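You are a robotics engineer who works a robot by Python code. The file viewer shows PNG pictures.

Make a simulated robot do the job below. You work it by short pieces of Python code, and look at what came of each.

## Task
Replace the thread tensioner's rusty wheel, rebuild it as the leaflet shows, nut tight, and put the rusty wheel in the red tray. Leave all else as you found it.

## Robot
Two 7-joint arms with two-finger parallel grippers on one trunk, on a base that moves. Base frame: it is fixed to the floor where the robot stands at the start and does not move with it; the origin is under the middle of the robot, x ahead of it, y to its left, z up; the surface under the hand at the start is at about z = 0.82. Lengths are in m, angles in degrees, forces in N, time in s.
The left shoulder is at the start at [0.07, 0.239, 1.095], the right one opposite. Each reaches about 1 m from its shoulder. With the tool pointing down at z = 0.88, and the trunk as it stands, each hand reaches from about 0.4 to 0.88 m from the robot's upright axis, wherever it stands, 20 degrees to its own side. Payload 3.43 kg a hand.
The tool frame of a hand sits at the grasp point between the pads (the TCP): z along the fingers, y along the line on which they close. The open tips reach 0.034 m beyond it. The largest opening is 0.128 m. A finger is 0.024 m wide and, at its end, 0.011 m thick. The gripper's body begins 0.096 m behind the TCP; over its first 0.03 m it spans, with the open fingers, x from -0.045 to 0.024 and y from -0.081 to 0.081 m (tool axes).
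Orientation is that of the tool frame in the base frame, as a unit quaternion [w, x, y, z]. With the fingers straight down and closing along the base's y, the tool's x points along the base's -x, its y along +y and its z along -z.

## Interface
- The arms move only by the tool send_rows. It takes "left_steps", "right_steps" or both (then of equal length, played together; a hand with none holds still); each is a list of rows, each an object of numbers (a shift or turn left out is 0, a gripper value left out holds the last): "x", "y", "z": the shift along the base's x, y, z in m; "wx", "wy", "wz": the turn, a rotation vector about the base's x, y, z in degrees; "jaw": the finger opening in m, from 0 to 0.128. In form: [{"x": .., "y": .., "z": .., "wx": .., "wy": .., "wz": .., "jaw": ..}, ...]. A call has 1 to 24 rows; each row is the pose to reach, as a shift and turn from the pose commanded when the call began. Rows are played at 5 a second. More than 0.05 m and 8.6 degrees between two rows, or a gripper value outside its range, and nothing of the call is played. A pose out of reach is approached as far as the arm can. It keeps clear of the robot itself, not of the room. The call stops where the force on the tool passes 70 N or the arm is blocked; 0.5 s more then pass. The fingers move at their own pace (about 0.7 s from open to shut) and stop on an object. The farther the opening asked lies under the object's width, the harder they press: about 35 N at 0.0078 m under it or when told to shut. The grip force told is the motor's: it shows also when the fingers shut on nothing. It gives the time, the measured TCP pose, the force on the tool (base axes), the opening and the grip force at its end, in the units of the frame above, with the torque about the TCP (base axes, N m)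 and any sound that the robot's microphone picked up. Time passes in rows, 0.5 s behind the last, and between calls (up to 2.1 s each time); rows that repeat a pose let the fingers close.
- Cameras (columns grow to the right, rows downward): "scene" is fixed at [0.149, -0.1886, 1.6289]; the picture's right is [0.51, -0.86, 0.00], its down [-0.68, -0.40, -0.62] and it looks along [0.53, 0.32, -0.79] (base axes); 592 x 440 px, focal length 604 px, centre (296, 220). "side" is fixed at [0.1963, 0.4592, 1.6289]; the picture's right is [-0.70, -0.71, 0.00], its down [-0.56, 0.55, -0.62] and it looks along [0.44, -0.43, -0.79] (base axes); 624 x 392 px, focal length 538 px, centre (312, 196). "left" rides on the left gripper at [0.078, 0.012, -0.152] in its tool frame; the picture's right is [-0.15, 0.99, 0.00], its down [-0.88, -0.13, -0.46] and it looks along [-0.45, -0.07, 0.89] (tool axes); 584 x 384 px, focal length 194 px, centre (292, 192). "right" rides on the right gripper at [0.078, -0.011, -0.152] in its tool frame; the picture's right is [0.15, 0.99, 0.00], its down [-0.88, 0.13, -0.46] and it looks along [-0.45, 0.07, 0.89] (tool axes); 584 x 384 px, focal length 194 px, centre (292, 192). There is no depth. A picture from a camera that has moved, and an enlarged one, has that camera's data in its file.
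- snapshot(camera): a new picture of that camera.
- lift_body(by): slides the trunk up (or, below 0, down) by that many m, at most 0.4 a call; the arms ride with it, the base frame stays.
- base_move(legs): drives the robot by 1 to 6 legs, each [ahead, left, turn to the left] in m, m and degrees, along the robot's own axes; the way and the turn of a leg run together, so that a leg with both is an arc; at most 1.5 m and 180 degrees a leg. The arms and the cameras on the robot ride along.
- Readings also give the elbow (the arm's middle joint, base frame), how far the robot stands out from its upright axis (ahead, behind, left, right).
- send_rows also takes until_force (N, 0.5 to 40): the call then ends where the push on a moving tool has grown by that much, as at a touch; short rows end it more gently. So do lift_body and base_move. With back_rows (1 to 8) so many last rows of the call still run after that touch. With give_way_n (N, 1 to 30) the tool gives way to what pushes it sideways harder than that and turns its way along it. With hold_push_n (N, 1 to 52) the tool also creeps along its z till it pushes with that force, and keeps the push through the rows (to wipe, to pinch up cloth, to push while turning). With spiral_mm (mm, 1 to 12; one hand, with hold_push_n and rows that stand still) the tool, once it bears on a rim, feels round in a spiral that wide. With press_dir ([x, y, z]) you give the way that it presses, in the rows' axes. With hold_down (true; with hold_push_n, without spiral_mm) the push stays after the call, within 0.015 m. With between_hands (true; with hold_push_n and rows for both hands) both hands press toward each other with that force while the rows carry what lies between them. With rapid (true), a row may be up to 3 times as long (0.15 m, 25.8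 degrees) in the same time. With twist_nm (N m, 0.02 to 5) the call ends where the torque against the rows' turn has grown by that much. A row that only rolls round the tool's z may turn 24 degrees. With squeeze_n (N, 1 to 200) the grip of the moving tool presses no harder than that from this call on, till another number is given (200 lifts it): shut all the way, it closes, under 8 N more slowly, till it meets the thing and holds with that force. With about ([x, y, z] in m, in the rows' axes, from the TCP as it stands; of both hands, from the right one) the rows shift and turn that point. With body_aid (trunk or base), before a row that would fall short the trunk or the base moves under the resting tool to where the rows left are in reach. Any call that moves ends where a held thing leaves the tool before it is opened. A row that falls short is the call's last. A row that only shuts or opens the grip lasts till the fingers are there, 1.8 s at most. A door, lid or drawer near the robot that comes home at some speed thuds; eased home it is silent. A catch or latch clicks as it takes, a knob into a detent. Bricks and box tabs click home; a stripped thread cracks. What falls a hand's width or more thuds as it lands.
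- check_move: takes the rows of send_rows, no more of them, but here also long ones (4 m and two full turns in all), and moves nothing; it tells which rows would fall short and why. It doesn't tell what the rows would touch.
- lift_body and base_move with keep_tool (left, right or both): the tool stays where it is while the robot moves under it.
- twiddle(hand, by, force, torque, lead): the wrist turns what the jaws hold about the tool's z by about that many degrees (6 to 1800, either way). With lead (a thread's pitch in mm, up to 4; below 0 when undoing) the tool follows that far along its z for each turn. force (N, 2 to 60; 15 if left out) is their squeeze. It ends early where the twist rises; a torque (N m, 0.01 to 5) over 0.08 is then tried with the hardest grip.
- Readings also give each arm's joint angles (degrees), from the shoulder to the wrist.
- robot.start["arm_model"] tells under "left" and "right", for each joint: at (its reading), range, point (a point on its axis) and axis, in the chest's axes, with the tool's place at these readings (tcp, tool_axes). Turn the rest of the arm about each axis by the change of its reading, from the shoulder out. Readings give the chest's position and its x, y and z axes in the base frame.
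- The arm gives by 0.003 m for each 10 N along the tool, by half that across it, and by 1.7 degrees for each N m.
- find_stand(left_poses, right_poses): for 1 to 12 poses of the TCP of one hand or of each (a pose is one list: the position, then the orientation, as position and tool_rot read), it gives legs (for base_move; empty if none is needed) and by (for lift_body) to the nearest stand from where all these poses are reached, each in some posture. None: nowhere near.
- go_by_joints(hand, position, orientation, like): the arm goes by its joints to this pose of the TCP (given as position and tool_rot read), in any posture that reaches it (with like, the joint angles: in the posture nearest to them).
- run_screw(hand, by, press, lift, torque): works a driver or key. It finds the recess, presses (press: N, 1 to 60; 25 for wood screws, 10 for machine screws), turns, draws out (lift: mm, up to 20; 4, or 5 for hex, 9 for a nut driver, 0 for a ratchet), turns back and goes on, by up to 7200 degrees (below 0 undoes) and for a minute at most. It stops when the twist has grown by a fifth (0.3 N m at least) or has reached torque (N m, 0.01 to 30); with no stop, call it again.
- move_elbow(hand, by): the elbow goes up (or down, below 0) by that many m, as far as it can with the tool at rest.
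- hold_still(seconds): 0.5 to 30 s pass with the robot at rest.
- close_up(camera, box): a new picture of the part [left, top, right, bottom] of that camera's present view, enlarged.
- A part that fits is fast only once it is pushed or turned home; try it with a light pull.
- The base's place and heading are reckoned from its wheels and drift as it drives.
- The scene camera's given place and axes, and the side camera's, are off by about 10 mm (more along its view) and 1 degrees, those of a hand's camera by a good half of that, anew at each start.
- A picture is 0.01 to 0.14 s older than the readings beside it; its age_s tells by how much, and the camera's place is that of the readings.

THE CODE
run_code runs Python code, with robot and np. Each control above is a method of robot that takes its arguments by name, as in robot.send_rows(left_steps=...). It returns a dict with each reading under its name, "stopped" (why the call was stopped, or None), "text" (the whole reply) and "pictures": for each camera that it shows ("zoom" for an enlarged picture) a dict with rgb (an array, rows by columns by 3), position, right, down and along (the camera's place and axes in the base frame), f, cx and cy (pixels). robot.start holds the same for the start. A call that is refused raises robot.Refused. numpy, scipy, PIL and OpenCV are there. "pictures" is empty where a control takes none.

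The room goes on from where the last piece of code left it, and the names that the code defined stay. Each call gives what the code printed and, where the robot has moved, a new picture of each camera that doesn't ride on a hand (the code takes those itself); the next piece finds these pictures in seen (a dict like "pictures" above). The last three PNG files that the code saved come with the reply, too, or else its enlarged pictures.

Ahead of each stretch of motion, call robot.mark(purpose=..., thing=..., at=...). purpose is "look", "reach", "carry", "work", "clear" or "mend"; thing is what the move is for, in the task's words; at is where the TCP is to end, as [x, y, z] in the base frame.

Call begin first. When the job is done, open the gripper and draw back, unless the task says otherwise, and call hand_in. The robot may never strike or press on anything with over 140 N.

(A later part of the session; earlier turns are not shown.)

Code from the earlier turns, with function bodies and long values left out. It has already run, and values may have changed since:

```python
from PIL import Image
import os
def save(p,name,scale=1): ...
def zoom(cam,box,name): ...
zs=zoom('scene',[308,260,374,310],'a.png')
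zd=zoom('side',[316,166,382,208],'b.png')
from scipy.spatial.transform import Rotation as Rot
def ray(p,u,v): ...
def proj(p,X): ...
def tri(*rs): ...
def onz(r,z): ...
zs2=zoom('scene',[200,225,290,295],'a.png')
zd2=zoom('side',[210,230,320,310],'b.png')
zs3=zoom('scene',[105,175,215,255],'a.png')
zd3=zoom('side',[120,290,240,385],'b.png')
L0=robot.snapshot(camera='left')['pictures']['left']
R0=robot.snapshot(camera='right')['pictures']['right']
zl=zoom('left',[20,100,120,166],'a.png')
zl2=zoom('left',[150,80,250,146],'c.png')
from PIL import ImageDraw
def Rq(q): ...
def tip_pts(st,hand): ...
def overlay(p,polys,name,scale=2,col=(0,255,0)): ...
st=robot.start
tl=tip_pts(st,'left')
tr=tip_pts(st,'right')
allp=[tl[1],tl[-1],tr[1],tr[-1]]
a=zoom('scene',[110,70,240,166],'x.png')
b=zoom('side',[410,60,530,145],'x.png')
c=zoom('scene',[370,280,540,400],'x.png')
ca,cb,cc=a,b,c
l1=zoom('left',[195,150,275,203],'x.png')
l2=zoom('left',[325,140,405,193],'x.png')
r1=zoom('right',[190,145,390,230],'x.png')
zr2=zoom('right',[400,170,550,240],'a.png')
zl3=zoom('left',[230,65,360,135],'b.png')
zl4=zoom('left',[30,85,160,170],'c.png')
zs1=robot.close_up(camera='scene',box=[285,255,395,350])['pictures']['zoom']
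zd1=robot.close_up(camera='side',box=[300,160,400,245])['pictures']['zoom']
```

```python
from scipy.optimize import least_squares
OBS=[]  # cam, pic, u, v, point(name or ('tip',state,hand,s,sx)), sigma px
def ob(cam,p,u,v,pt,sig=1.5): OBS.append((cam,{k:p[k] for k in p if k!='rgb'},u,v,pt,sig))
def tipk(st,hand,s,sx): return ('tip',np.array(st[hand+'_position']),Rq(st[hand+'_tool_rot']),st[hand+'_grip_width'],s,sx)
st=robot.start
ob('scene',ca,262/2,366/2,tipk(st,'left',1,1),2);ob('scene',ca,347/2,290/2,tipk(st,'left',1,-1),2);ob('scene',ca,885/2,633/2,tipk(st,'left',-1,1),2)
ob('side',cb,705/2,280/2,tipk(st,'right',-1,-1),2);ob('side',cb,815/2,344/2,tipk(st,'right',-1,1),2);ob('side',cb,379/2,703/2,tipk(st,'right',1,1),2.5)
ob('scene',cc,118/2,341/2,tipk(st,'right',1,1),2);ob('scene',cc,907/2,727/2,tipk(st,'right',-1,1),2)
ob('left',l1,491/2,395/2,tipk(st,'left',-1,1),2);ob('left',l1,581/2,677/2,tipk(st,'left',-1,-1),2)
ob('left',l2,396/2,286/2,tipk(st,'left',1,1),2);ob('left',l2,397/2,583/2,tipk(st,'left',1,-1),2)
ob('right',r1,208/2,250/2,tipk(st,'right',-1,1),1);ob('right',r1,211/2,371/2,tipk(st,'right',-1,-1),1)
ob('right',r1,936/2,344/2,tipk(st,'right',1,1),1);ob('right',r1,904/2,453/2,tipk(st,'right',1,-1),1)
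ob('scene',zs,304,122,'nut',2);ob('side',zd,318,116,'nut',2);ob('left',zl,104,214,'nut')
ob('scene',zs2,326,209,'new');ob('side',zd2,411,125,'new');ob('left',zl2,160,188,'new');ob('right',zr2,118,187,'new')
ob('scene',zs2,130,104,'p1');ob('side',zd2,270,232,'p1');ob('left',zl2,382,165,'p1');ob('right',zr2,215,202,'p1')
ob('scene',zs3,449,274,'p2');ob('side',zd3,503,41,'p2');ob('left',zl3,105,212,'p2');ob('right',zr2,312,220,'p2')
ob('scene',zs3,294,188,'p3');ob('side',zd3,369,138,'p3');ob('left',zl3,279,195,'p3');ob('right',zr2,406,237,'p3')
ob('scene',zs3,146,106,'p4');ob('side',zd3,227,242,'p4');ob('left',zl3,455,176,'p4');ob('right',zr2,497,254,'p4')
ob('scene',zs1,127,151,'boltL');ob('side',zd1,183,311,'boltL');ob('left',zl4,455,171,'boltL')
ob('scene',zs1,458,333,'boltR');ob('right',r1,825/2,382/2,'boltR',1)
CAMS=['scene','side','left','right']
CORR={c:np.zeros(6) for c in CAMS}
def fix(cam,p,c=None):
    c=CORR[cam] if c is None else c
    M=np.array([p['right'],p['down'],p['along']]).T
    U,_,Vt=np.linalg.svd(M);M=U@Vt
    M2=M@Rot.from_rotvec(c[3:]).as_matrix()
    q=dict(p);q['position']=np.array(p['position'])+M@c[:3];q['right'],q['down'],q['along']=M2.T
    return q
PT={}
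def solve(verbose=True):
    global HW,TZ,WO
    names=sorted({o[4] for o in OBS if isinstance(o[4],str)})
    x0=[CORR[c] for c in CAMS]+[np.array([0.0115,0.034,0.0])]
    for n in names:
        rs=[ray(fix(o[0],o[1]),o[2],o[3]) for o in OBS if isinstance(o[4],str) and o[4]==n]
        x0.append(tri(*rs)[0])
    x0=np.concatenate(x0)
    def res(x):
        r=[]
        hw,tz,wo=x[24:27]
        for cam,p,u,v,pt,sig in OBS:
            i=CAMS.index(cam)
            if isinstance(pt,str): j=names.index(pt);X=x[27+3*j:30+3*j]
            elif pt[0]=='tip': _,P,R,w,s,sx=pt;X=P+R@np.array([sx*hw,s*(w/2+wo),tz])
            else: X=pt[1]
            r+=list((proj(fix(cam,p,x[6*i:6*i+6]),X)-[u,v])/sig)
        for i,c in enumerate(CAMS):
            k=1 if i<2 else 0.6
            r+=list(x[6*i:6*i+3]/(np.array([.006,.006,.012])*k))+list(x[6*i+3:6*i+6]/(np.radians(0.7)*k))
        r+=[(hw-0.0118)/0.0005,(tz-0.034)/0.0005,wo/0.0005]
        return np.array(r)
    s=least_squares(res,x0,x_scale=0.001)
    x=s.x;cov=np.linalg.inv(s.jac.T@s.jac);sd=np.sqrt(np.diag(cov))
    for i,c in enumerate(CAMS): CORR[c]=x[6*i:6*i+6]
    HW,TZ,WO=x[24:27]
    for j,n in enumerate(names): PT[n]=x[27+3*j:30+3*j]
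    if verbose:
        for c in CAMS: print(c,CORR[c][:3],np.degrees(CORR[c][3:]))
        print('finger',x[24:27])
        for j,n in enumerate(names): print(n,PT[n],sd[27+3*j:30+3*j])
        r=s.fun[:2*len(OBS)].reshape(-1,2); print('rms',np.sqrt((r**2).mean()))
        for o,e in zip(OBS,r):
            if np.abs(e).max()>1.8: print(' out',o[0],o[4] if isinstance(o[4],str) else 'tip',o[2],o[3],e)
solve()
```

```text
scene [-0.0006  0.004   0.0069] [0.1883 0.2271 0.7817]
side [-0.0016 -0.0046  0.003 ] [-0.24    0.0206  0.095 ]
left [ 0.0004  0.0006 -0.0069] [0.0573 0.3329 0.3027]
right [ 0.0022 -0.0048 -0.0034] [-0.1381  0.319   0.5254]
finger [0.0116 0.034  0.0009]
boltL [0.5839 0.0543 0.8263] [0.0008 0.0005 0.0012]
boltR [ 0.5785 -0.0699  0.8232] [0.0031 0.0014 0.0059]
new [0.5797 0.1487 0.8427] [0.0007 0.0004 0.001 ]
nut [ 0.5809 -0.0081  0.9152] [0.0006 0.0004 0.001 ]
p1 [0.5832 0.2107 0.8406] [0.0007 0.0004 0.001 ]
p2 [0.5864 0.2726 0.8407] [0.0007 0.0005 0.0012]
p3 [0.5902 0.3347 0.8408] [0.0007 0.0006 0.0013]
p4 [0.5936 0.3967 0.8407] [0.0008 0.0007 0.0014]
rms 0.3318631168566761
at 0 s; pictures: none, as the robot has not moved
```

```python
AX=PT['nut'][:2].copy()
def sil(cam,p,u,v,ax=None):
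    ax=AX if ax is None else ax
    o,d=ray(fix(cam,p),u,v); t=((ax-o[:2])@d[:2])/(d[:2]@d[:2]); X=o+t*d
    return round(float(np.linalg.norm(X[:2]-ax)),4),round(float(X[2]),4)
def rim(cam,p,u,v,r,ax=None,far=False):
    ax=AX if ax is None else ax
    o,d=ray(fix(cam,p),u,v); a=d[:2]@d[:2]; b=2*(o[:2]-ax)@d[:2]; c=(o[:2]-ax)@(o[:2]-ax)-r*r
    t=(-b+(1 if far else -1)*np.sqrt(max(b*b-4*a*c,0)))/(2*a); return round(float((o+t*d)[2]),4)
print('nut',sil('scene',zs,224,125),sil('scene',zs,382,125),sil('side',zd,251,118),sil('side',zd,386,120))
print('disc',sil('scene',zs,210,243),sil('scene',zs,375,243),sil('side',zd,239,232),sil('side',zd,380,234))
print('wheel',sil('scene',zs,186,268),sil('scene',zs,395,268),sil('side',zd,219,262),sil('side',zd,397,264))
print('spring',sil('scene',zs,252,235),sil('scene',zs,335,238),sil('side',zd,275,220),sil('side',zd,347,222))
print('boss',sil('side',zd,248,335),sil('side',zd,355,340))
print('nut bottom',rim('scene',zs,299,229,.0124),rim('side',zd,313,207,.0124),rim('left',zl,221,222,.0124))
print('disc top',rim('scene',zs,290,310,.0135),rim('side',zd,307,286,.0135),'bot',rim('scene',zs,290,318,.0135),rim('side',zd,307,295,.0135))
print('wheel top',rim('scene',zs,288,352,.017),rim('side',zd,305,324,.017),'bot',rim('scene',zs,287,372,.017),rim('side',zd,304,346,.017))
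print('boss bottom',rim('scene',zs,282,397,.0105),rim('side',zd,301,377,.0105))
def circ(r,z,ax=None,n=48):
    ax=AX if ax is None else ax
    return [np.array([ax[0]+r*np.cos(t),ax[1]+r*np.sin(t),z]) for t in np.linspace(0,2*np.pi,n,endpoint=False)]
zl5=zoom('left',[24,112,94,158],'x.png'); save(zl5,'a.png',2); os.remove('x.png')
nw=PT['new'][:2]
print('new wheel',sil('scene',zs2,258,210,nw),sil('scene',zs2,396,210,nw),sil('side',zd2,362,127,nw),sil('side',zd2,461,127,nw),'bot',rim('scene',zs2,323,285,.017,nw),rim('side',zd2,410,180,.017,nw),'top',rim('scene',zs2,325,267,.017,nw))
p1=PT['p1'][:2]
print('peg boss',sil('scene',zs2,103,122,p1),sil('scene',zs2,161,122,p1),rim('scene',zs2,134,142,.0075,p1),rim('scene',zs2,135,157,.0075,p1),'pin',sil('scene',zs2,121,110,p1),sil('scene',zs2,139,110,p1))
```

```text
nut (0.0124, 0.9126) (0.0123, 0.9173) (0.0123, 0.9132) (0.0125, 0.9159)
disc (0.0132, 0.8774) (0.0135, 0.8828) (0.0131, 0.8793) (0.0136, 0.8823)
wheel (0.0169, 0.8693) (0.0172, 0.8763) (0.0166, 0.8697) (0.0174, 0.8738)
spring (0.0065, 0.8808) (0.0069, 0.8826) (0.0065, 0.8835) (0.0072, 0.8848)
boss (0.01, 0.8472) (0.0109, 0.8485)
nut bottom 0.9034 0.9036 0.9031
disc top 0.8807 0.8812 bot 0.8783 0.8785
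wheel top 0.8735 0.874 bot 0.8672 0.8671
boss bottom 0.8481 0.8487
new wheel (0.0168, 0.8465) (0.0172, 0.8395) (0.017, 0.8452) (0.0174, 0.8399) bot 0.8342 0.8344 top 0.8422
peg boss (0.0075, 0.8355) (0.0071, 0.831) 0.8346 0.8281 pin (0.0024, 0.839) (0.0021, 0.8376)
at 0 s; pictures: a.png
```

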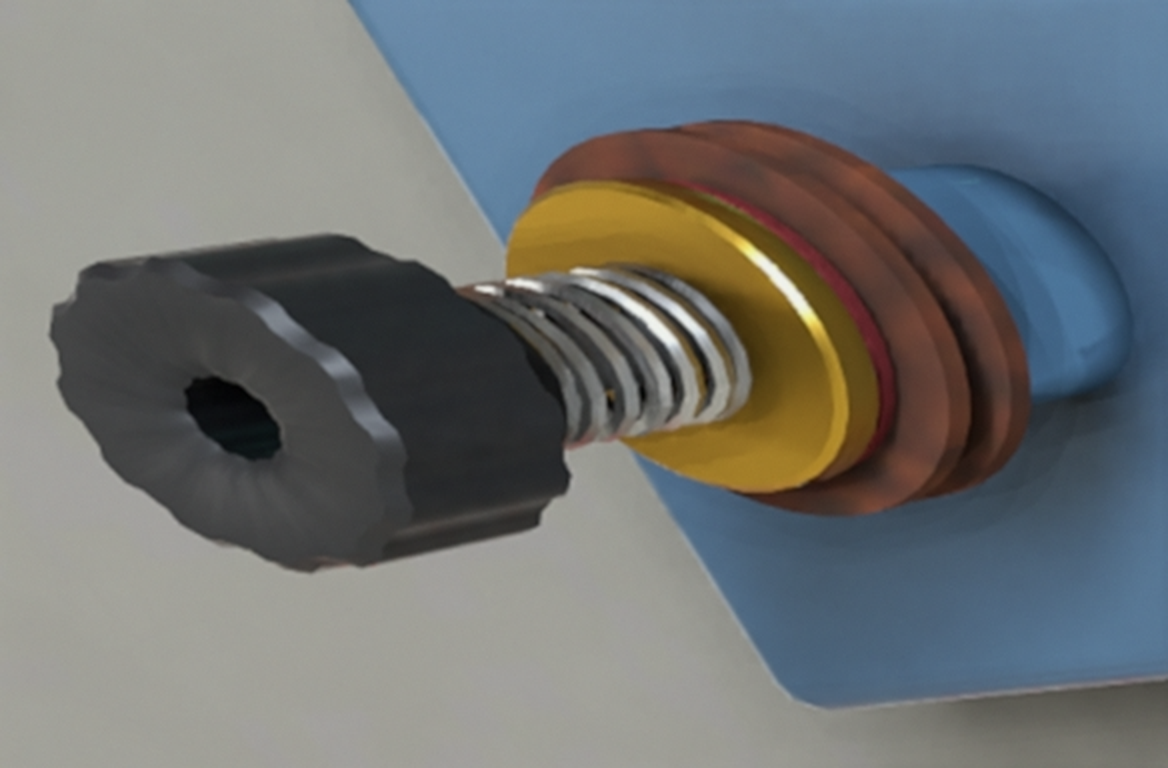

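```python
ST=dict(robot.start)
def upd(r):
    global ST
    ST={**ST,**{k:v for k,v in r.items() if k!='pictures'}}
    return r
def pos(h): return np.array(ST[h+'_position'])
def row(d,w=(0,0,0),jaw=None):
    r=dict(x=float(d[0]),y=float(d[1]),z=float(d[2]),wx=float(w[0]),wy=float(w[1]),wz=float(w[2]))
    if jaw is not None: r['jaw']=float(jaw)
    return r
r=robot.check_move(right_steps=[row(np.array(t)-pos('right')) for t in [(0.581,-0.008,0.975),(0.581,-0.008,0.936),(0.581,-0.008,0.975),(0.48,-0.33,1.0)]])
print(r['text'])
r=robot.check_move(left_steps=[row(np.array(t)-pos('left')) for t in [(0.581,0.1,0.975),(0.586,0.273,0.87),(0.58,0.149,0.868)]])
print(r['text'])
r=robot.check_move(right_steps=[row(np.array((0.48,-0.33,1.0))-pos('right'))]*5,left_steps=[row(np.array(t)-pos('left')) for t in [(0.581,0.1,0.975),(0.581,-0.008,0.975),(0.581,-0.008,0.90),(0.581,-0.008,0.97),(0.74,-0.15,0.86)]])
print(r['text'])
```

```text
every row is in reach
every row is in reach
left hand would fall short: row 5 (row 5: joint 2 at its end (1 is at the shoulder); short by 0.005 m and 0.0 degrees; no clear posture reaches the last pose from here; it does with the base 0.1 m ahead and 0.0 to the left; it does with the tool turned by [0.0, -30.0, 0.0] degrees about the base axes; with body_aid the robot looks for a place from which the rows are in reach)
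at 0 s; pictures: scene, side
```

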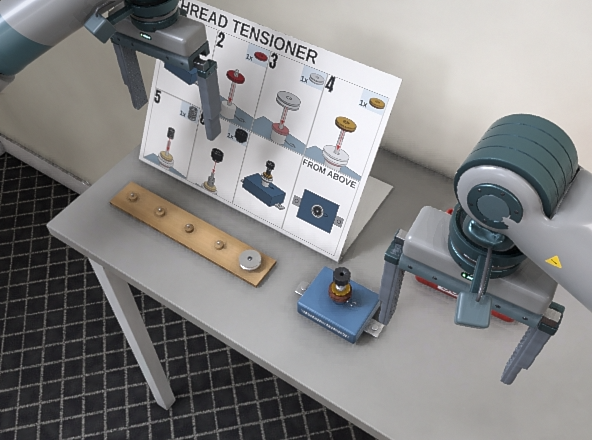

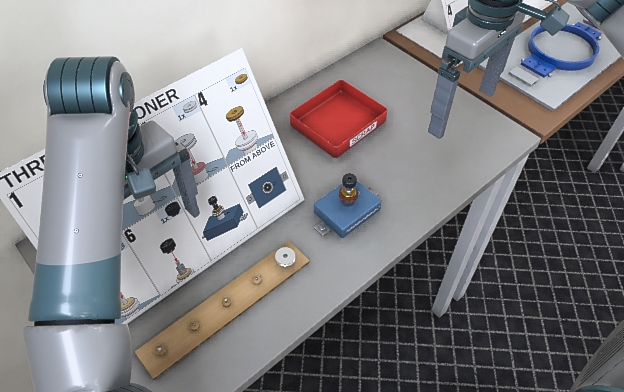

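```python
from scipy.interpolate import CubicSpline, PchipInterpolator
QD=Rot.from_quat([0,1,0,0])  # straight down
def ease(t): return t*t*(3-2*t)
def path(P0,wps,n,corner=0.02):
    pts=[np.array(P0,float)]+[np.array(w,float) for w in wps]
    # polyline with rounded corners
    dense=[pts[0]]
    for i in range(1,len(pts)-1):
        a,b,c=pts[i-1],pts[i],pts[i+1]
        ra=min(corner,np.linalg.norm(b-a)*0.5);rc=min(corner,np.linalg.norm(c-b)*0.5)
        A=b+(a-b)/np.linalg.norm(a-b)*ra;C=b+(c-b)/np.linalg.norm(c-b)*rc
        for t in np.linspace(0,1,12): dense.append((1-t)**2*A+2*t*(1-t)*b+t*t*C)
    dense.append(pts[-1]);dense=np.array(dense)
    s=np.r_[0,np.cumsum(np.linalg.norm(np.diff(dense,axis=0),axis=1))]
    t=ease(np.arange(1,n+1)/n)*s[-1]
    return np.array([np.interp(t,s,dense[:,k]) for k in range(3)]).T
def mkrows(h,wps,n,jaw=None,rot=None,corner=0.02,jaw_span=(0,1)):
    P0=pos(h);P=path(P0,wps,n,corner);rows=[]
    w=np.zeros(3) if rot is None else np.array(rot,float)
    j0=ST[h+'_grip_width']
    for i,p in enumerate(P):
        t=(i+1)/n;j=None
        if jaw is not None:
            tt=np.clip((t-jaw_span[0])/(jaw_span[1]-jaw_span[0]),0,1)
            if tt>0: j=float(np.clip(j0+(jaw-j0)*tt,0,0.128))
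        rows.append(row(p-P0,w*ease(t),j))
    return rows
def rot_to(h,target=QD):
    return np.degrees((target*Rot.from_matrix(Rq(ST[h+'_tool_rot'])).inv()).as_rotvec())
def show(r,hs=('left','right')):
    print('stopped:',r['stopped'],'t',r['t'])
    for h in hs: print(h,r[h+'_position'],'rot err',rot_to(h).round(2),'F',r[h+'_ft_force'],'T',r[h+'_wrist_torque'],'w',r[h+'_grip_width'],'gf',r[h+'_finger_force'],r[h+'_joint angles'])
    for l in r['text'].split('\n'):
        if not l.startswith(('left_','right_','t:','trunk travel','stands out','chest axes','robot x')): print('  |',l)
robot.mark(purpose='reach',thing='nut',at=[0.581,-0.008,0.937])
r=upd(robot.send_rows(right_steps=mkrows('right',[(0.581,-0.008,0.966)],10,jaw=0.044)))
show(r,['right'])
tr=tip_pts(ST,'right')
def zoom_at(cam,X,half,name=None,polys=None,scale=2):
    full=robot.snapshot(camera=cam)['pictures'][cam]
    H,W=full['rgb'].shape[:2]
    u,v=proj(fix(cam,full),X); hw=half; hh=half*H/W
    u=np.clip(u,hw,W-hw);v=np.clip(v,hh,H-hh)
    p=robot.close_up(camera=cam,box=[int(round(u-hw)),int(round(v-hh)),int(round(u+hw)),int(round(v+hh))])['pictures']['zoom']
    if name: overlay(fix(cam,p),polys or [],name,scale)
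    return p
polys=[tr[1],tr[-1],circ(.0124,.9152)]
A1=zoom_at('right',[.581,-.008,.92],48,'a.png',polys);A2=zoom_at('side',[.581,-.008,.92],50,'b.png',polys);A3=zoom_at('scene',[.581,-.008,.92],50,'c.png',polys)
```

```text
stopped: None t 3.1
right [0.5764, -0.008, 0.9648] rot err [0.   0.11 0.  ] F [0.8, -0.7, -0.2] T [0.01, 0.01, 0.03] w 0.0442 gf 0.1 [97.9, 16.7, -83.9, 96.1, -81.8, 97.4, -99.6]
  | right joints allow a turn about the tool's z of: [300.0, -70.0]
  | chest position: [0.0054, 0.0017, 1.0948]
at 3 s; pictures: scene, side, a.png, b.png, c.png
```

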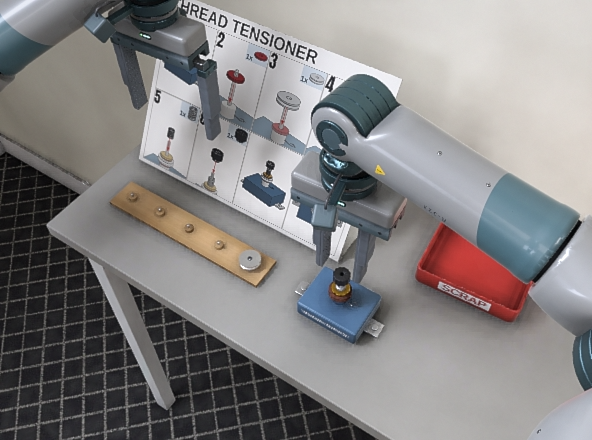

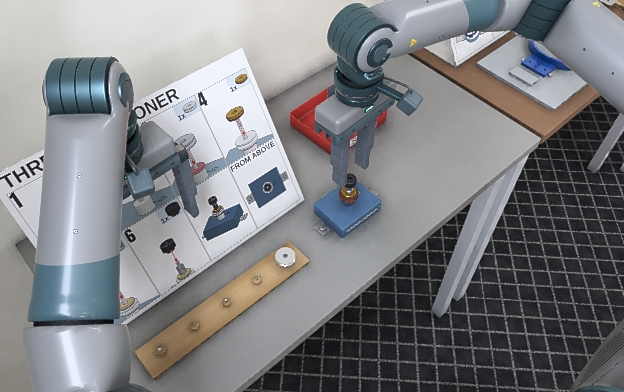

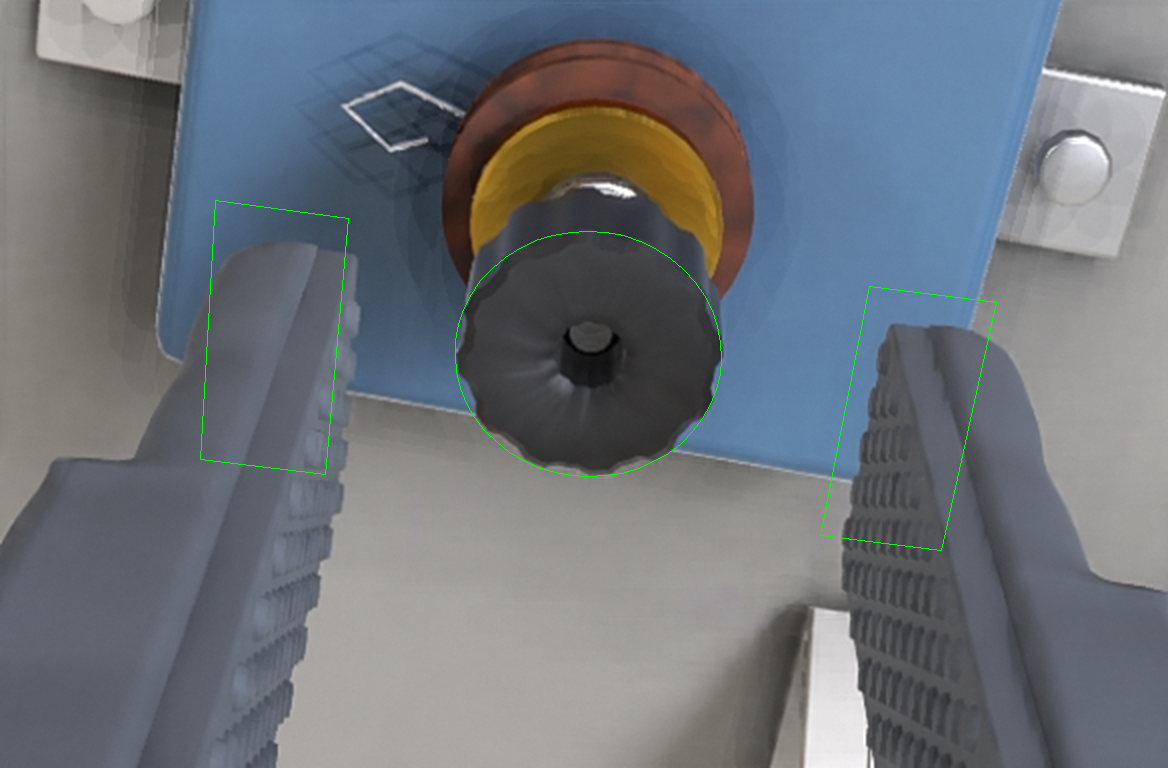

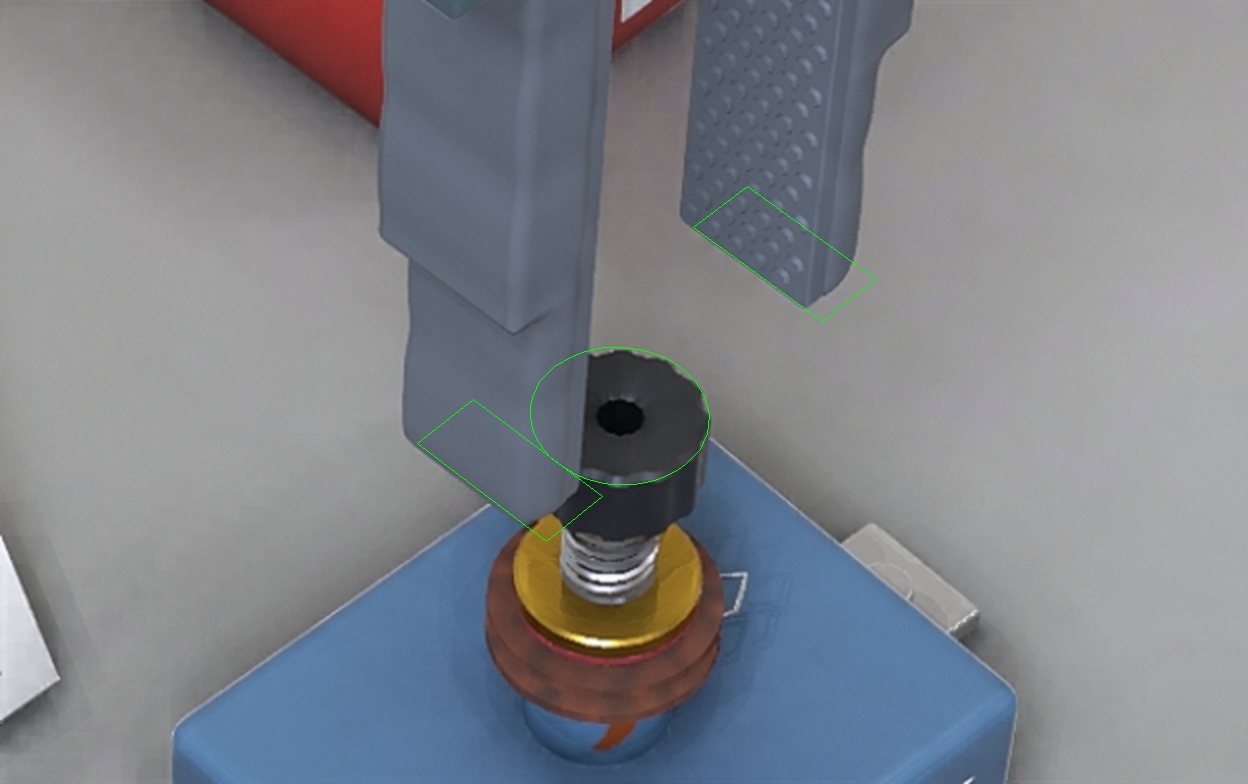

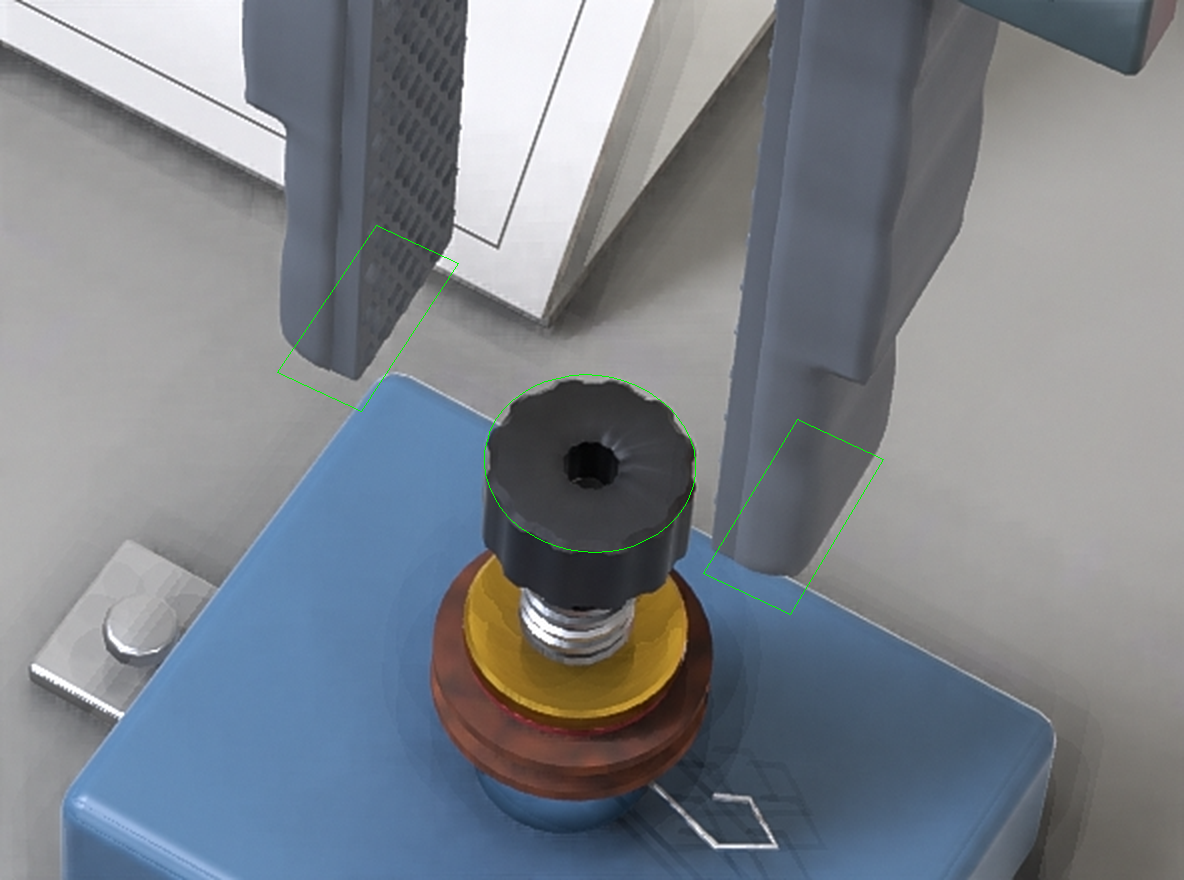

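```python
r=robot.snapshot(camera='right'); print(r['text']); print(r.keys())
print(A1['position'],r['pictures']['right']['position'])
```

```text
taken
dict_keys(['stopped', 'text', 'taken', 'pictures'])
[ 0.5003 -0.0167  1.1167] [ 0.5003 -0.0167  1.1167]
at 3 s; pictures: none, as the robot has not moved
```

```python
def camM(p):
    M=np.array([p['right'],p['down'],p['along']]).T; U,_,Vt=np.linalg.svd(M); return U@Vt
CT={}
for h,p in (('left',L0),('right',R0)):
    R=Rq(robot.start[h+'_tool_rot']);P=np.array(robot.start[h+'_position'])
    CT[h]=(R.T@(p['position']-P),R.T@camM(p)); print(h,CT[h])
def pose_from_cam(h,p=None):
    if p is None: p=robot.snapshot(camera=h)['pictures'][h]
    t,Rc=CT[h];R=camM(p)@Rc.T
    return p['position']-R@t,R
P,R=pose_from_cam('right');print(P,np.degrees((Rot.from_matrix(R)*QD.inv()).as_rotvec()))
print(ST['right_tool_rot'],ST['robot x, y, heading'],ST['chest axes'])
```

```text
left (array([ 0.0789,  0.0112, -0.1499]), array([[-0.1439, -0.8791, -0.4545],
       [ 0.9896, -0.1274, -0.0669],
       [ 0.0009, -0.4594,  0.8883]]))
right (array([ 0.0787, -0.0106, -0.152 ]), array([[ 0.1445, -0.8809, -0.4507],
       [ 0.9895,  0.129 ,  0.0651],
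       [ 0.0007, -0.4554,  0.8903]]))
[ 0.5792 -0.0062  0.9647] [-0.0702 -0.062   0.0816]
[0.001, 0.0, 1.0, 0.0] [0.0008, -0.0033, -0.1] [[1.0, 0.0, -0.0047], [0.0, 1.0, -0.0011], [0.0047, 0.0011, 1.0]]
at 3 s; pictures: none, as the robot has not moved
```

```python
r=upd(robot.hold_still(seconds=0.5)); print(r['text'])
for h in ('left','right'):
    P,R=pose_from_cam(h);print(h,P,np.degrees((Rot.from_matrix(R)*QD.inv()).as_rotvec()))
```

```text
t: 3.7
left_position: [0.6609, 0.3211, 1.0223]
left_tool_rot: [-0.002, 0.001, 1.0, -0.001]
left_ft_force: [0.4, -0.5, 0.8]
left_mean force: [-0.12, 0.29, 0.33]
left_wrist_torque: [-0.01, 0.02, -0.02]
left_grip_width: 0.1281
left_finger_force: 0.1
left_joint angles: [91.8, 41.8, -65.8, 84.5, 88.7, -115.3, 42.7]
left_elbow: [0.4072, 0.5031, 1.1199]
right_position: [0.5764, -0.0082, 0.9648]
right_tool_rot: [0.0, 0.0, 1.0, 0.0]
right_ft_force: [0.7, -0.8, 0.8]
right_mean force: [0.12, -0.17, -0.22]
right_wrist_torque: [0.01, 0.04, 0.03]
right_grip_width: 0.0442
right_finger_force: 0.0
right_joint angles: [97.9, 16.7, -83.9, 96.2, -81.8, 97.4, -99.6]
right_elbow: [0.4853, -0.3293, 1.1549]
trunk travel left (down, up): [-0.575, 0.365]
robot x, y, heading: [0.0008, -0.0033, -0.1]
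stands out: [0.718, 0.299, 0.589, 0.396]
chest position: [0.0054, 0.0017, 1.0948]
chest axes: [[1.0, 0.0, -0.0047], [0.0, 1.0, -0.0011], [0.0047, 0.0011, 1.0]]
left [0.66   0.322  1.0253] [-0.1056  0.3847 -0.2329]
right [ 0.5791 -0.0064  0.9647] [-0.076  -0.0535  0.0804]
at 4 s; pictures: scene, side
```

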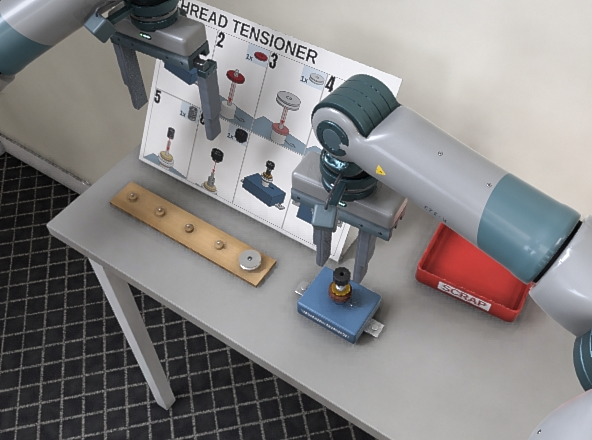

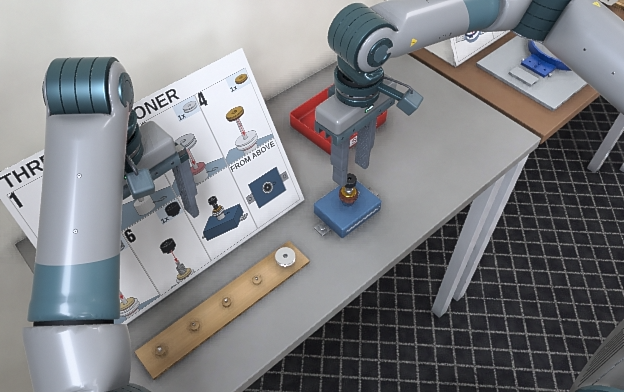

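```python
for h,s in (('left',1),('right',-1)):
    t=np.array([0.0777,s*0.0115,-0.1522]);al=-t/np.linalg.norm(t)
    rt=np.array([-s*0.0115,0.0777,0]);rt/=np.linalg.norm(rt);dn=np.cross(al,rt)
    CT[h]=(t,np.array([rt,dn,al]).T)
print(CT)
P0={h:pose_from_cam(h,p) for h,p in (('left',L0),('right',R0))}
for h in P0: print(h,P0[h][0],np.degrees((Rot.from_matrix(P0[h][1])*QD.inv()).as_rotvec()))
for i,o in enumerate(OBS):
    if not isinstance(o[4],str):
        h='left' if o[4][1][1]>0 else 'right'
        OBS[i]=o[:4]+(('tip',P0[h][0],P0[h][1])+o[4][3:],o[5])
POSE={}
def sync():
    for h in ('left','right'):
        POSE[h]=pose_from_cam(h)
def pos(h): return POSE[h][0].copy()
def rot_to(h,target=QD): return np.degrees((target*Rot.from_matrix(POSE[h][1]).inv()).as_rotvec())
def tk(h,s,sx): return ('tip',POSE[h][0].copy(),POSE[h][1].copy(),ST[h+'_grip_width'],s,sx)
sync(); print(pos('right'),rot_to('right'))
ob('right',A1,351/2,254/2,tk('right',-1,1),2);ob('right',A1,892/2,325/2,tk('right',1,1),1.5)
ob('right',A1,590/2,355/2,'nut',1.5);ob('right',A1,1075/2,171/2,'boltL',1.5)
ob('side',A2,680/2,215/2,tk('right',-1,-1),1.5);ob('side',A2,806/2,308/2,tk('right',-1,1),1.5)
ob('scene',A3,357/2,380/2,tk('right',1,1),1.5);ob('scene',A3,452/2,242/2,tk('right',1,-1),2);ob('scene',A3,713/2,546/2,tk('right',-1,1),2)
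solve()
```

```text
{'left': (array([ 0.0777,  0.0115, -0.1522]), array([[-0.1464, -0.8791, -0.4537],
       [ 0.9892, -0.1301, -0.0671],
       [ 0.    , -0.4586,  0.8886]])), 'right': (array([ 0.0777, -0.0115, -0.1522]), array([[ 0.1464, -0.8791, -0.4537],
       [ 0.9892,  0.1301,  0.0671],
       [ 0.    , -0.4586,  0.8886]]))}
left [0.659  0.3216 1.0225] [-0.0578  0.1889  0.0293]
right [ 0.4914 -0.1742  1.052 ] [-0.0724  0.3148 -0.1107]
[ 0.5776 -0.0058  0.9643] [ 0.1484 -0.1465  0.0306]
scene [-0.0021  0.0027  0.0084] [-0.0206  0.2609  0.8404]
side [-0.005  -0.0019  0.004 ] [-0.2005  0.2795  0.0199]
left [ 0.0001 -0.0008 -0.0055] [0.2282 0.3321 0.3041]
right [ 0.0033 -0.0056 -0.0037] [0.096  0.2112 0.5776]
finger [0.0116 0.034  0.0009]
boltL [0.5824 0.0545 0.8248] [0.0005 0.0003 0.001 ]
boltR [ 0.577  -0.0694  0.821 ] [0.003  0.0013 0.0056]
new [0.5781 0.1489 0.8412] [0.0005 0.0003 0.0009]
nut [ 0.5794 -0.0075  0.9136] [0.0004 0.0002 0.0008]
p1 [0.5816 0.2107 0.839 ] [0.0005 0.0003 0.001 ]
p2 [0.5849 0.2726 0.839 ] [0.0006 0.0004 0.0011]
p3 [0.5886 0.3346 0.839 ] [0.0006 0.0005 0.0012]
p4 [0.5921 0.3966 0.8388] [0.0007 0.0006 0.0013]
rms 0.41088839455935205
at 4 s; pictures: none, as the robot has not moved
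```

```python
AX=PT['nut'][:2].copy()
def go(h,wps,n,jaw=None,rot=None,corner=0.02,jaw_span=(0,1),extra=0,**kw):
    rows=mkrows(h,wps,n,jaw,rot,corner,jaw_span); rows+= [rows[-1]]*extra
    r=upd(robot.send_rows(**{h+'_steps':rows},**kw)); sync(); show(r,[h]); return r
def show(r,hs=('left','right')):
    print('stopped:',r['stopped'],'t',r['t'])
    for h in hs: print(h,'cam-pose',pos(h),'read',r[h+'_position'],'rot err',rot_to(h).round(2),'F',r[h+'_ft_force'],'T',r[h+'_wrist_torque'],'w',r[h+'_grip_width'],'gf',r[h+'_finger_force'],r[h+'_joint angles'])
    for l in r['text'].split('\n'):
        if 'mean' in l or not l.startswith(('left_','right_','t:','trunk travel','stands out','chest axes','robot x')): print('  |',l)
def tips(h):
    P,R=POSE[h];w=ST[h+'_grip_width']
    return [[P+R@np.array([x,s*(w/2+t),0.034]) for x,t in ((-.0116,0.0009),(.0116,0.0009),(.0116,.011),(-.0116,.011))] for s in (1,-1)]
r=go('right',[(AX[0],AX[1],0.9345)],5,jaw=0.034)
polys=tips('right')+[circ(.0124,.9136)]
B1=zoom_at('right',[*AX,.905],40,'a.png',polys);B2=zoom_at('side',[*AX,.905],42,'b.png',polys);B3=zoom_at('scene',[*AX,.905],42,'c.png',polys)
```

```text
stopped: None t 5.4
right cam-pose [ 0.5792 -0.007   0.9371] read [0.5791, -0.0075, 0.937] rot err [ 0.36 -0.28  0.06] F [-0.4, -0.2, -0.2] T [0.0, -0.01, 0.0] w 0.0338 gf 0.1 [96.1, 17.0, -85.9, 96.8, -83.6, 95.3, -99.7]
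  | right joints allow a turn about the tool's z of: [300.0, -70.0]
  | chest position: [0.0054, 0.0017, 1.0952]
at 5 s; pictures: scene, side, a.png, b.png, c.png
```

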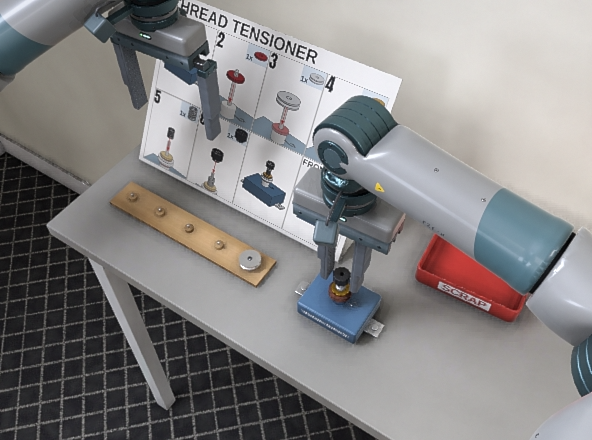

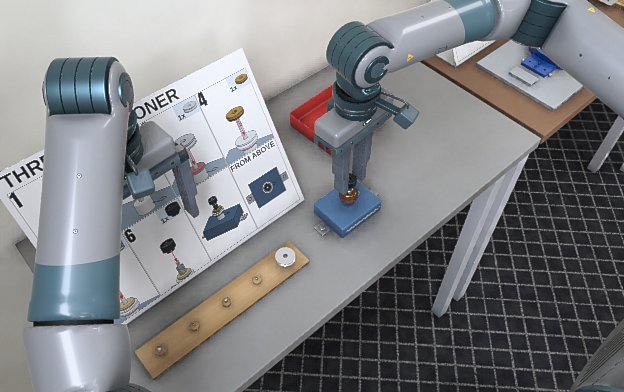

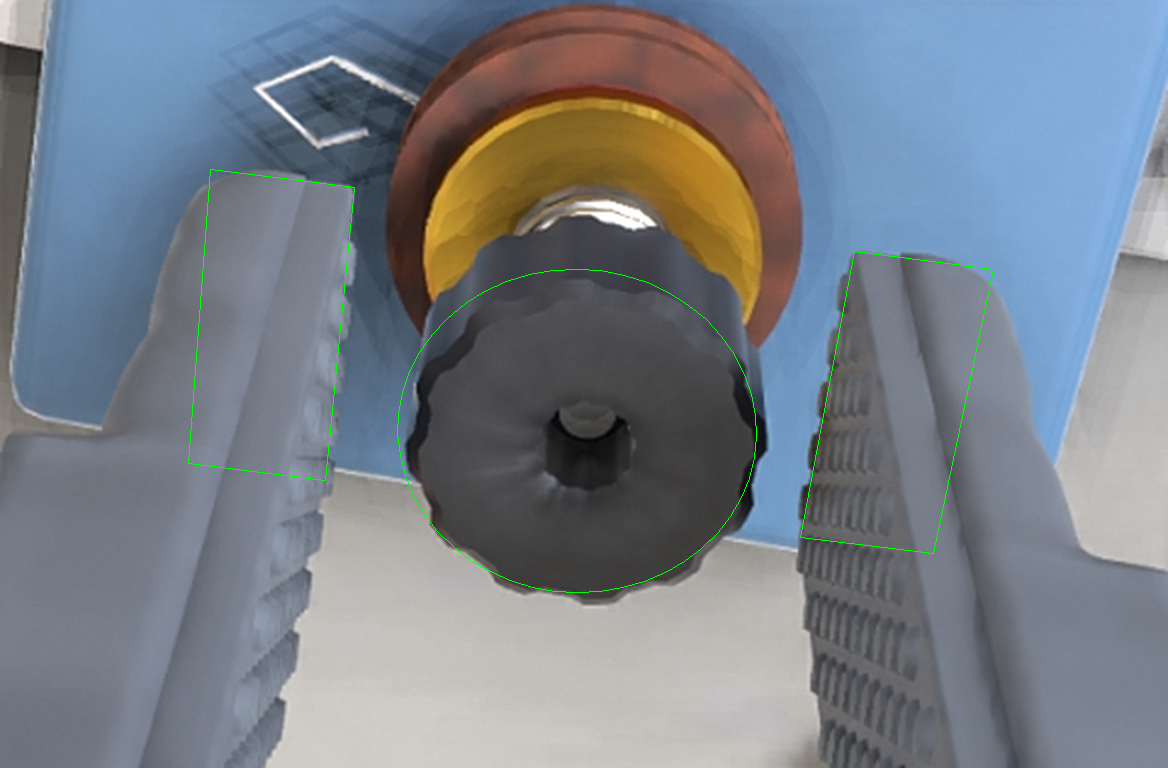

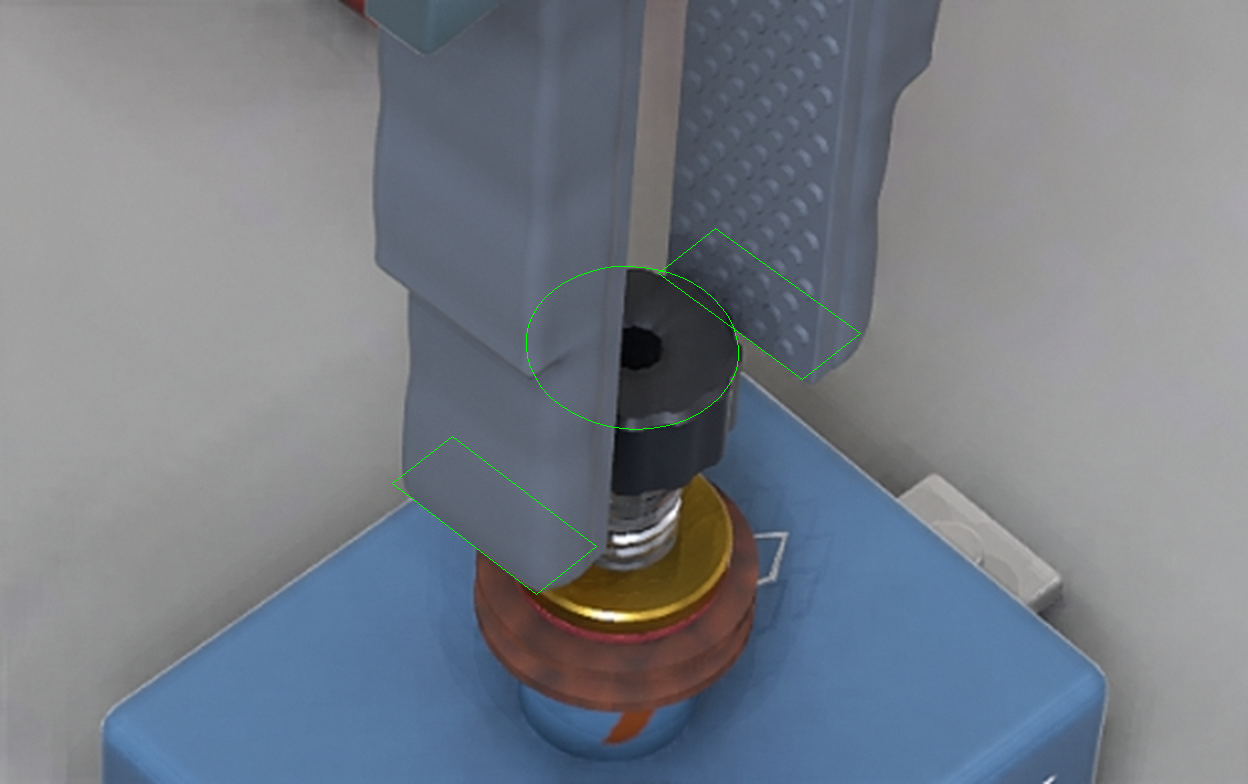

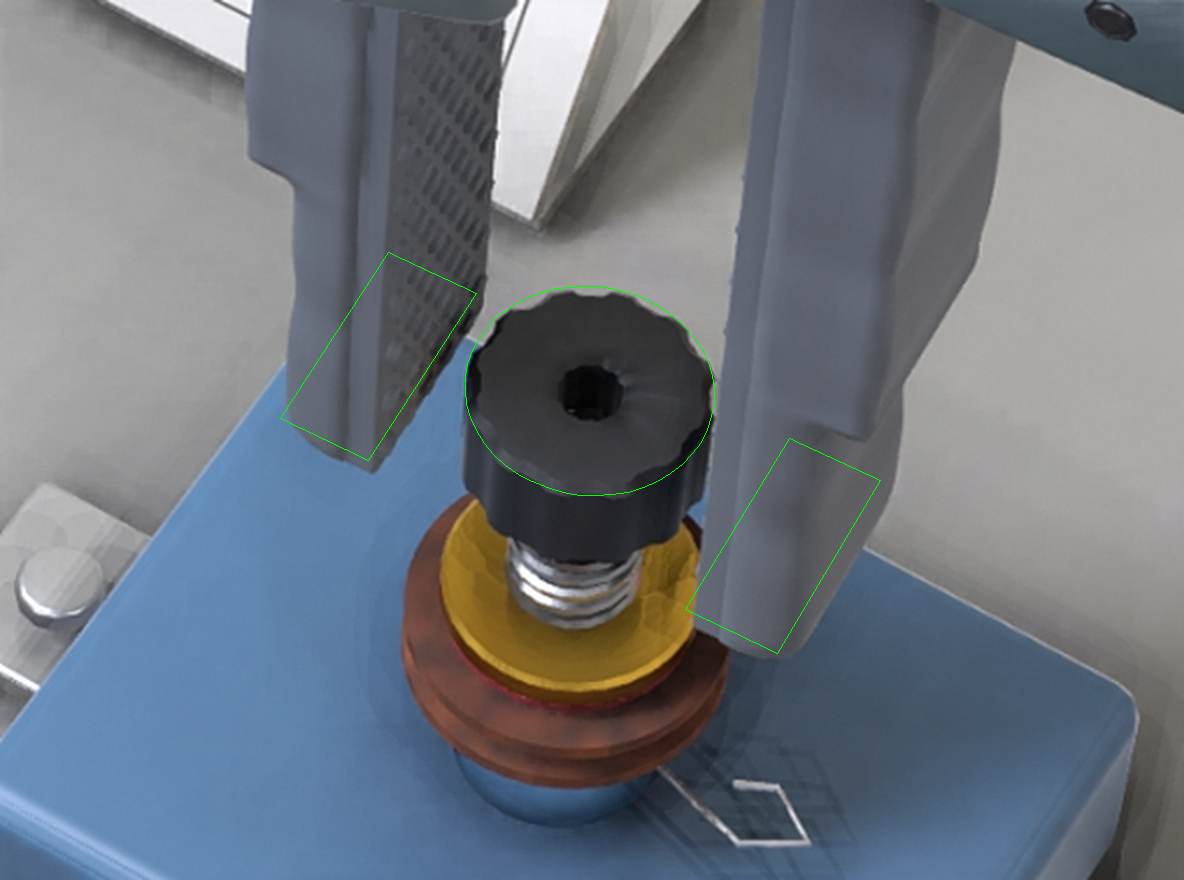

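```python
STATES={}   # id -> dict(h,P,R,w)
OB2=[]      # cam, pic, u,v, pt, sig, state id (hand cams)
def newstate(sid,h,P=None,R=None,w=None,sp=0.001):
    STATES[sid]=dict(h=h,P=(POSE[h][0] if P is None else P).copy(),R=(POSE[h][1] if R is None else R).copy(),w=ST[h+'_grip_width'] if w is None else w,c=np.zeros(6),sp=sp)
def ob2(cam,p,u,v,pt,sig=1.5,sid=None): OB2.append((cam,{k:p[k] for k in p if k!='rgb'},u,v,pt,sig,sid))
newstate('L0','left',*P0['left'],0.1281);newstate('R0','right',*P0['right'],0.1279)
PA,RA=pose_from_cam('right',A1);newstate('R1','right',PA,RA,0.0442);newstate('R2','right')
for cam,p,u,v,pt,sig in OBS:
    sid=None
    if cam=='left': sid='L0'
    if cam=='right': sid='R1' if p['position'][2]<1.15 else 'R0'
    if not isinstance(pt,str):
        s_='L0' if pt[1][1]>0.1 else ('R0' if pt[1][2]>1.0 else 'R1')
        pt=('tip',s_,pt[4],pt[5])
    OB2.append((cam,p,u,v,pt,sig,sid))
def spose(sid,c=None):
    S=STATES[sid];c=S['c'] if c is None else c
    return S['P']+c[:3],Rot.from_rotvec(c[3:]).as_matrix()@S['R']
def handcam(h,p,P,R,c=None):
    t,Rc=CT[h];M=R@Rc;q=dict(p);q['position']=P+R@t;q['right'],q['down'],q['along']=M.T
    return fix(h,q,c)
def solve2(verbose=True,only=None):
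    global HW,TZ,WO
    names=sorted({o[4] for o in OB2 if isinstance(o[4],str)});sids=list(STATES)
    x0=[CORR[c] for c in CAMS]+[np.array([HW,TZ,WO])]+[STATES[s]['c'] for s in sids]
    for n in names:
        if n in PT: x0.append(PT[n]);continue
        rs=[ray(fix(o[0],o[1]),o[2],o[3]) for o in OB2 if isinstance(o[4],str) and o[4]==n]
        x0.append(tri(*rs)[0])
    x0=np.concatenate(x0);k0=27+6*len(sids)
    def res(x):
        r=[];hw,tz,wo=x[24:27]
        sp={s:spose(s,x[27+6*i:33+6*i]) for i,s in enumerate(sids)}
        for cam,p,u,v,pt,sig,sid in OB2:
            i=CAMS.index(cam)
            if isinstance(pt,str): j=names.index(pt);X=x[k0+3*j:k0+3+3*j]
            else: _,s_,s,sx=pt;P,R=sp[s_];X=P+R@np.array([sx*hw,s*(STATES[s_]['w']/2+wo),tz])
            q=fix(cam,p,x[6*i:6*i+6]) if sid is None else handcam(cam,p,*sp[sid],x[6*i:6*i+6])
            r+=list((proj(q,X)-[u,v])/sig)
        for i,c in enumerate(CAMS):
            k=1 if i<2 else 0.6
            r+=list(x[6*i:6*i+3]/(np.array([.006,.006,.012])*k))+list(x[6*i+3:6*i+6]/(np.radians(0.7)*k))
        for i,s in enumerate(sids): r+=list(x[27+6*i:30+6*i]/STATES[s]['sp'])+list(x[30+6*i:33+6*i]/np.radians(0.2))
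        r+=[(hw-0.0118)/0.0005,(tz-0.034)/0.0003,wo/0.0008]
        return np.array(r)
    s=least_squares(res,x0,x_scale=0.001,max_nfev=8)
    x=s.x;sd=np.sqrt(np.diag(np.linalg.inv(s.jac.T@s.jac)))
    for i,c in enumerate(CAMS): CORR[c]=x[6*i:6*i+6]
    HW,TZ,WO=x[24:27]
    for i,s_ in enumerate(sids): STATES[s_]['c']=x[27+6*i:33+6*i]
    for j,n in enumerate(names): PT[n]=x[k0+3*j:k0+3+3*j]
    if verbose:
        for c in CAMS: print(c,CORR[c][:3],np.degrees(CORR[c][3:]))
        print('finger',x[24:27])
        for s_ in sids[-4:]: P,R=spose(s_);print(s_,P,np.degrees((Rot.from_matrix(R)*QD.inv()).as_rotvec()).round(2),'corr',STATES[s_]['c'][:3])
        for j,n in enumerate(names): print(n,PT[n],sd[k0+3*j:k0+3+3*j])
        r=s.fun[:2*len(OB2)].reshape(-1,2); print('rms',np.sqrt((r**2).mean()))
        for o,e in zip(OB2,r):
            if np.abs(e).max()>1.8: print(' out',o[0],o[4],o[2],o[3],e)
ob2('right',B1,353/2,187/2,('tip','R2',-1,1),1,'R2');ob2('right',B1,855/2,253/2,('tip','R2',1,1),1,'R2');ob2('right',B1,588/2,443/2,'nut',1,'R2')
ob2('side',B2,807/2,383/2,('tip','R2',-1,1),1.5);ob2('scene',B3,373/2,472/2,('tip','R2',1,1),1.5);ob2('scene',B3,484/2,303/2,('tip','R2',1,-1),2)
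ob2('scene',B3,590/2,393/2,'nut',1)
solve2()
P,R=spose('R2');print('nut in tool',R.T@(PT['nut']-P))
```

```text
scene [-0.0028  0.0034  0.0081] [0.049  0.2961 0.7288]
side [-0.003  -0.0027  0.0038] [-0.233   0.1581  0.0068]
left [ 0.0006 -0.0012 -0.0056] [0.097  0.1942 0.2366]
right [ 0.0034 -0.0055 -0.0039] [0.1135 0.222  0.5276]
finger [0.0116 0.034  0.001 ]
L0 [0.6587 0.3221 1.0226] [-0.03  0.19  0.05] corr [-0.0003  0.0005  0.0002]
R0 [ 0.4917 -0.1737  1.052 ] [-0.11  0.24 -0.13] corr [0.0003 0.0005 0.0001]
R1 [ 0.5777 -0.0059  0.9648] [-0.12  0.2  -0.  ] corr [ 0.     -0.0003  0.0005]
R2 [ 0.5792 -0.0078  0.9364] [-0.35  0.27 -0.07] corr [-0.     -0.0008 -0.0007]
boltL [0.5824 0.0545 0.8253] [0.0008 0.0007 0.0011]
boltR [ 0.5763 -0.0696  0.8235] [0.0031 0.0014 0.0058]
new [0.578  0.1489 0.8416] [0.0008 0.0007 0.001 ]
nut [ 0.5793 -0.0076  0.9142] [0.0006 0.0005 0.0008]
p1 [0.5816 0.2108 0.8394] [0.0008 0.0007 0.0011]
p2 [0.5848 0.2727 0.8394] [0.0009 0.0008 0.0012]
p3 [0.5885 0.3347 0.8393] [0.001  0.0009 0.0013]
p4 [0.592  0.3966 0.839 ] [0.0011 0.0011 0.0015]
rms 0.34458996323012525
nut in tool [-0.0002  0.0004  0.0222]
at 5 s; pictures: none, as the robot has not moved
```

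```python
AX=PT['nut'][:2].copy()
robot.mark(purpose='work',thing='nut',at=[AX[0],AX[1],0.938])
r=upd(robot.twiddle(hand='right',by=-720,force=15,torque=0.6,lead=-1)); sync(); show(r,['right'])
polys=tips('right')+[circ(.0124,.9142)]
C1=zoom_at('right',[*AX,.905],40,'a.png',polys);C2=zoom_at('side',[*AX,.905],42,'b.png',polys);C3=zoom_at('scene',[*AX,.905],42,'c.png',polys)
```

```text
stopped: None t 61.6
right cam-pose [ 0.5814 -0.0069  0.9378] read [0.5811, -0.0087, 0.9404] rot err [ 0.09 -0.37 -0.31] F [0.2, 0.2, -0.5] T [0.03, 0.01, -0.02] w 0.0374 gf 0.1 [91.0, 16.4, -79.1, 96.7, -87.8, 101.0, -99.8]
  | left_mean force: [0.0, -0.01, -0.16]
  | right_mean force: [-0.32, -0.05, -0.05]
  | chest position: [0.0051, 0.0015, 1.0988]
  | fingers rolled: -720.0
  | strokes: 5
at 62 s; pictures: scene, side, a.png, b.png, c.png
```

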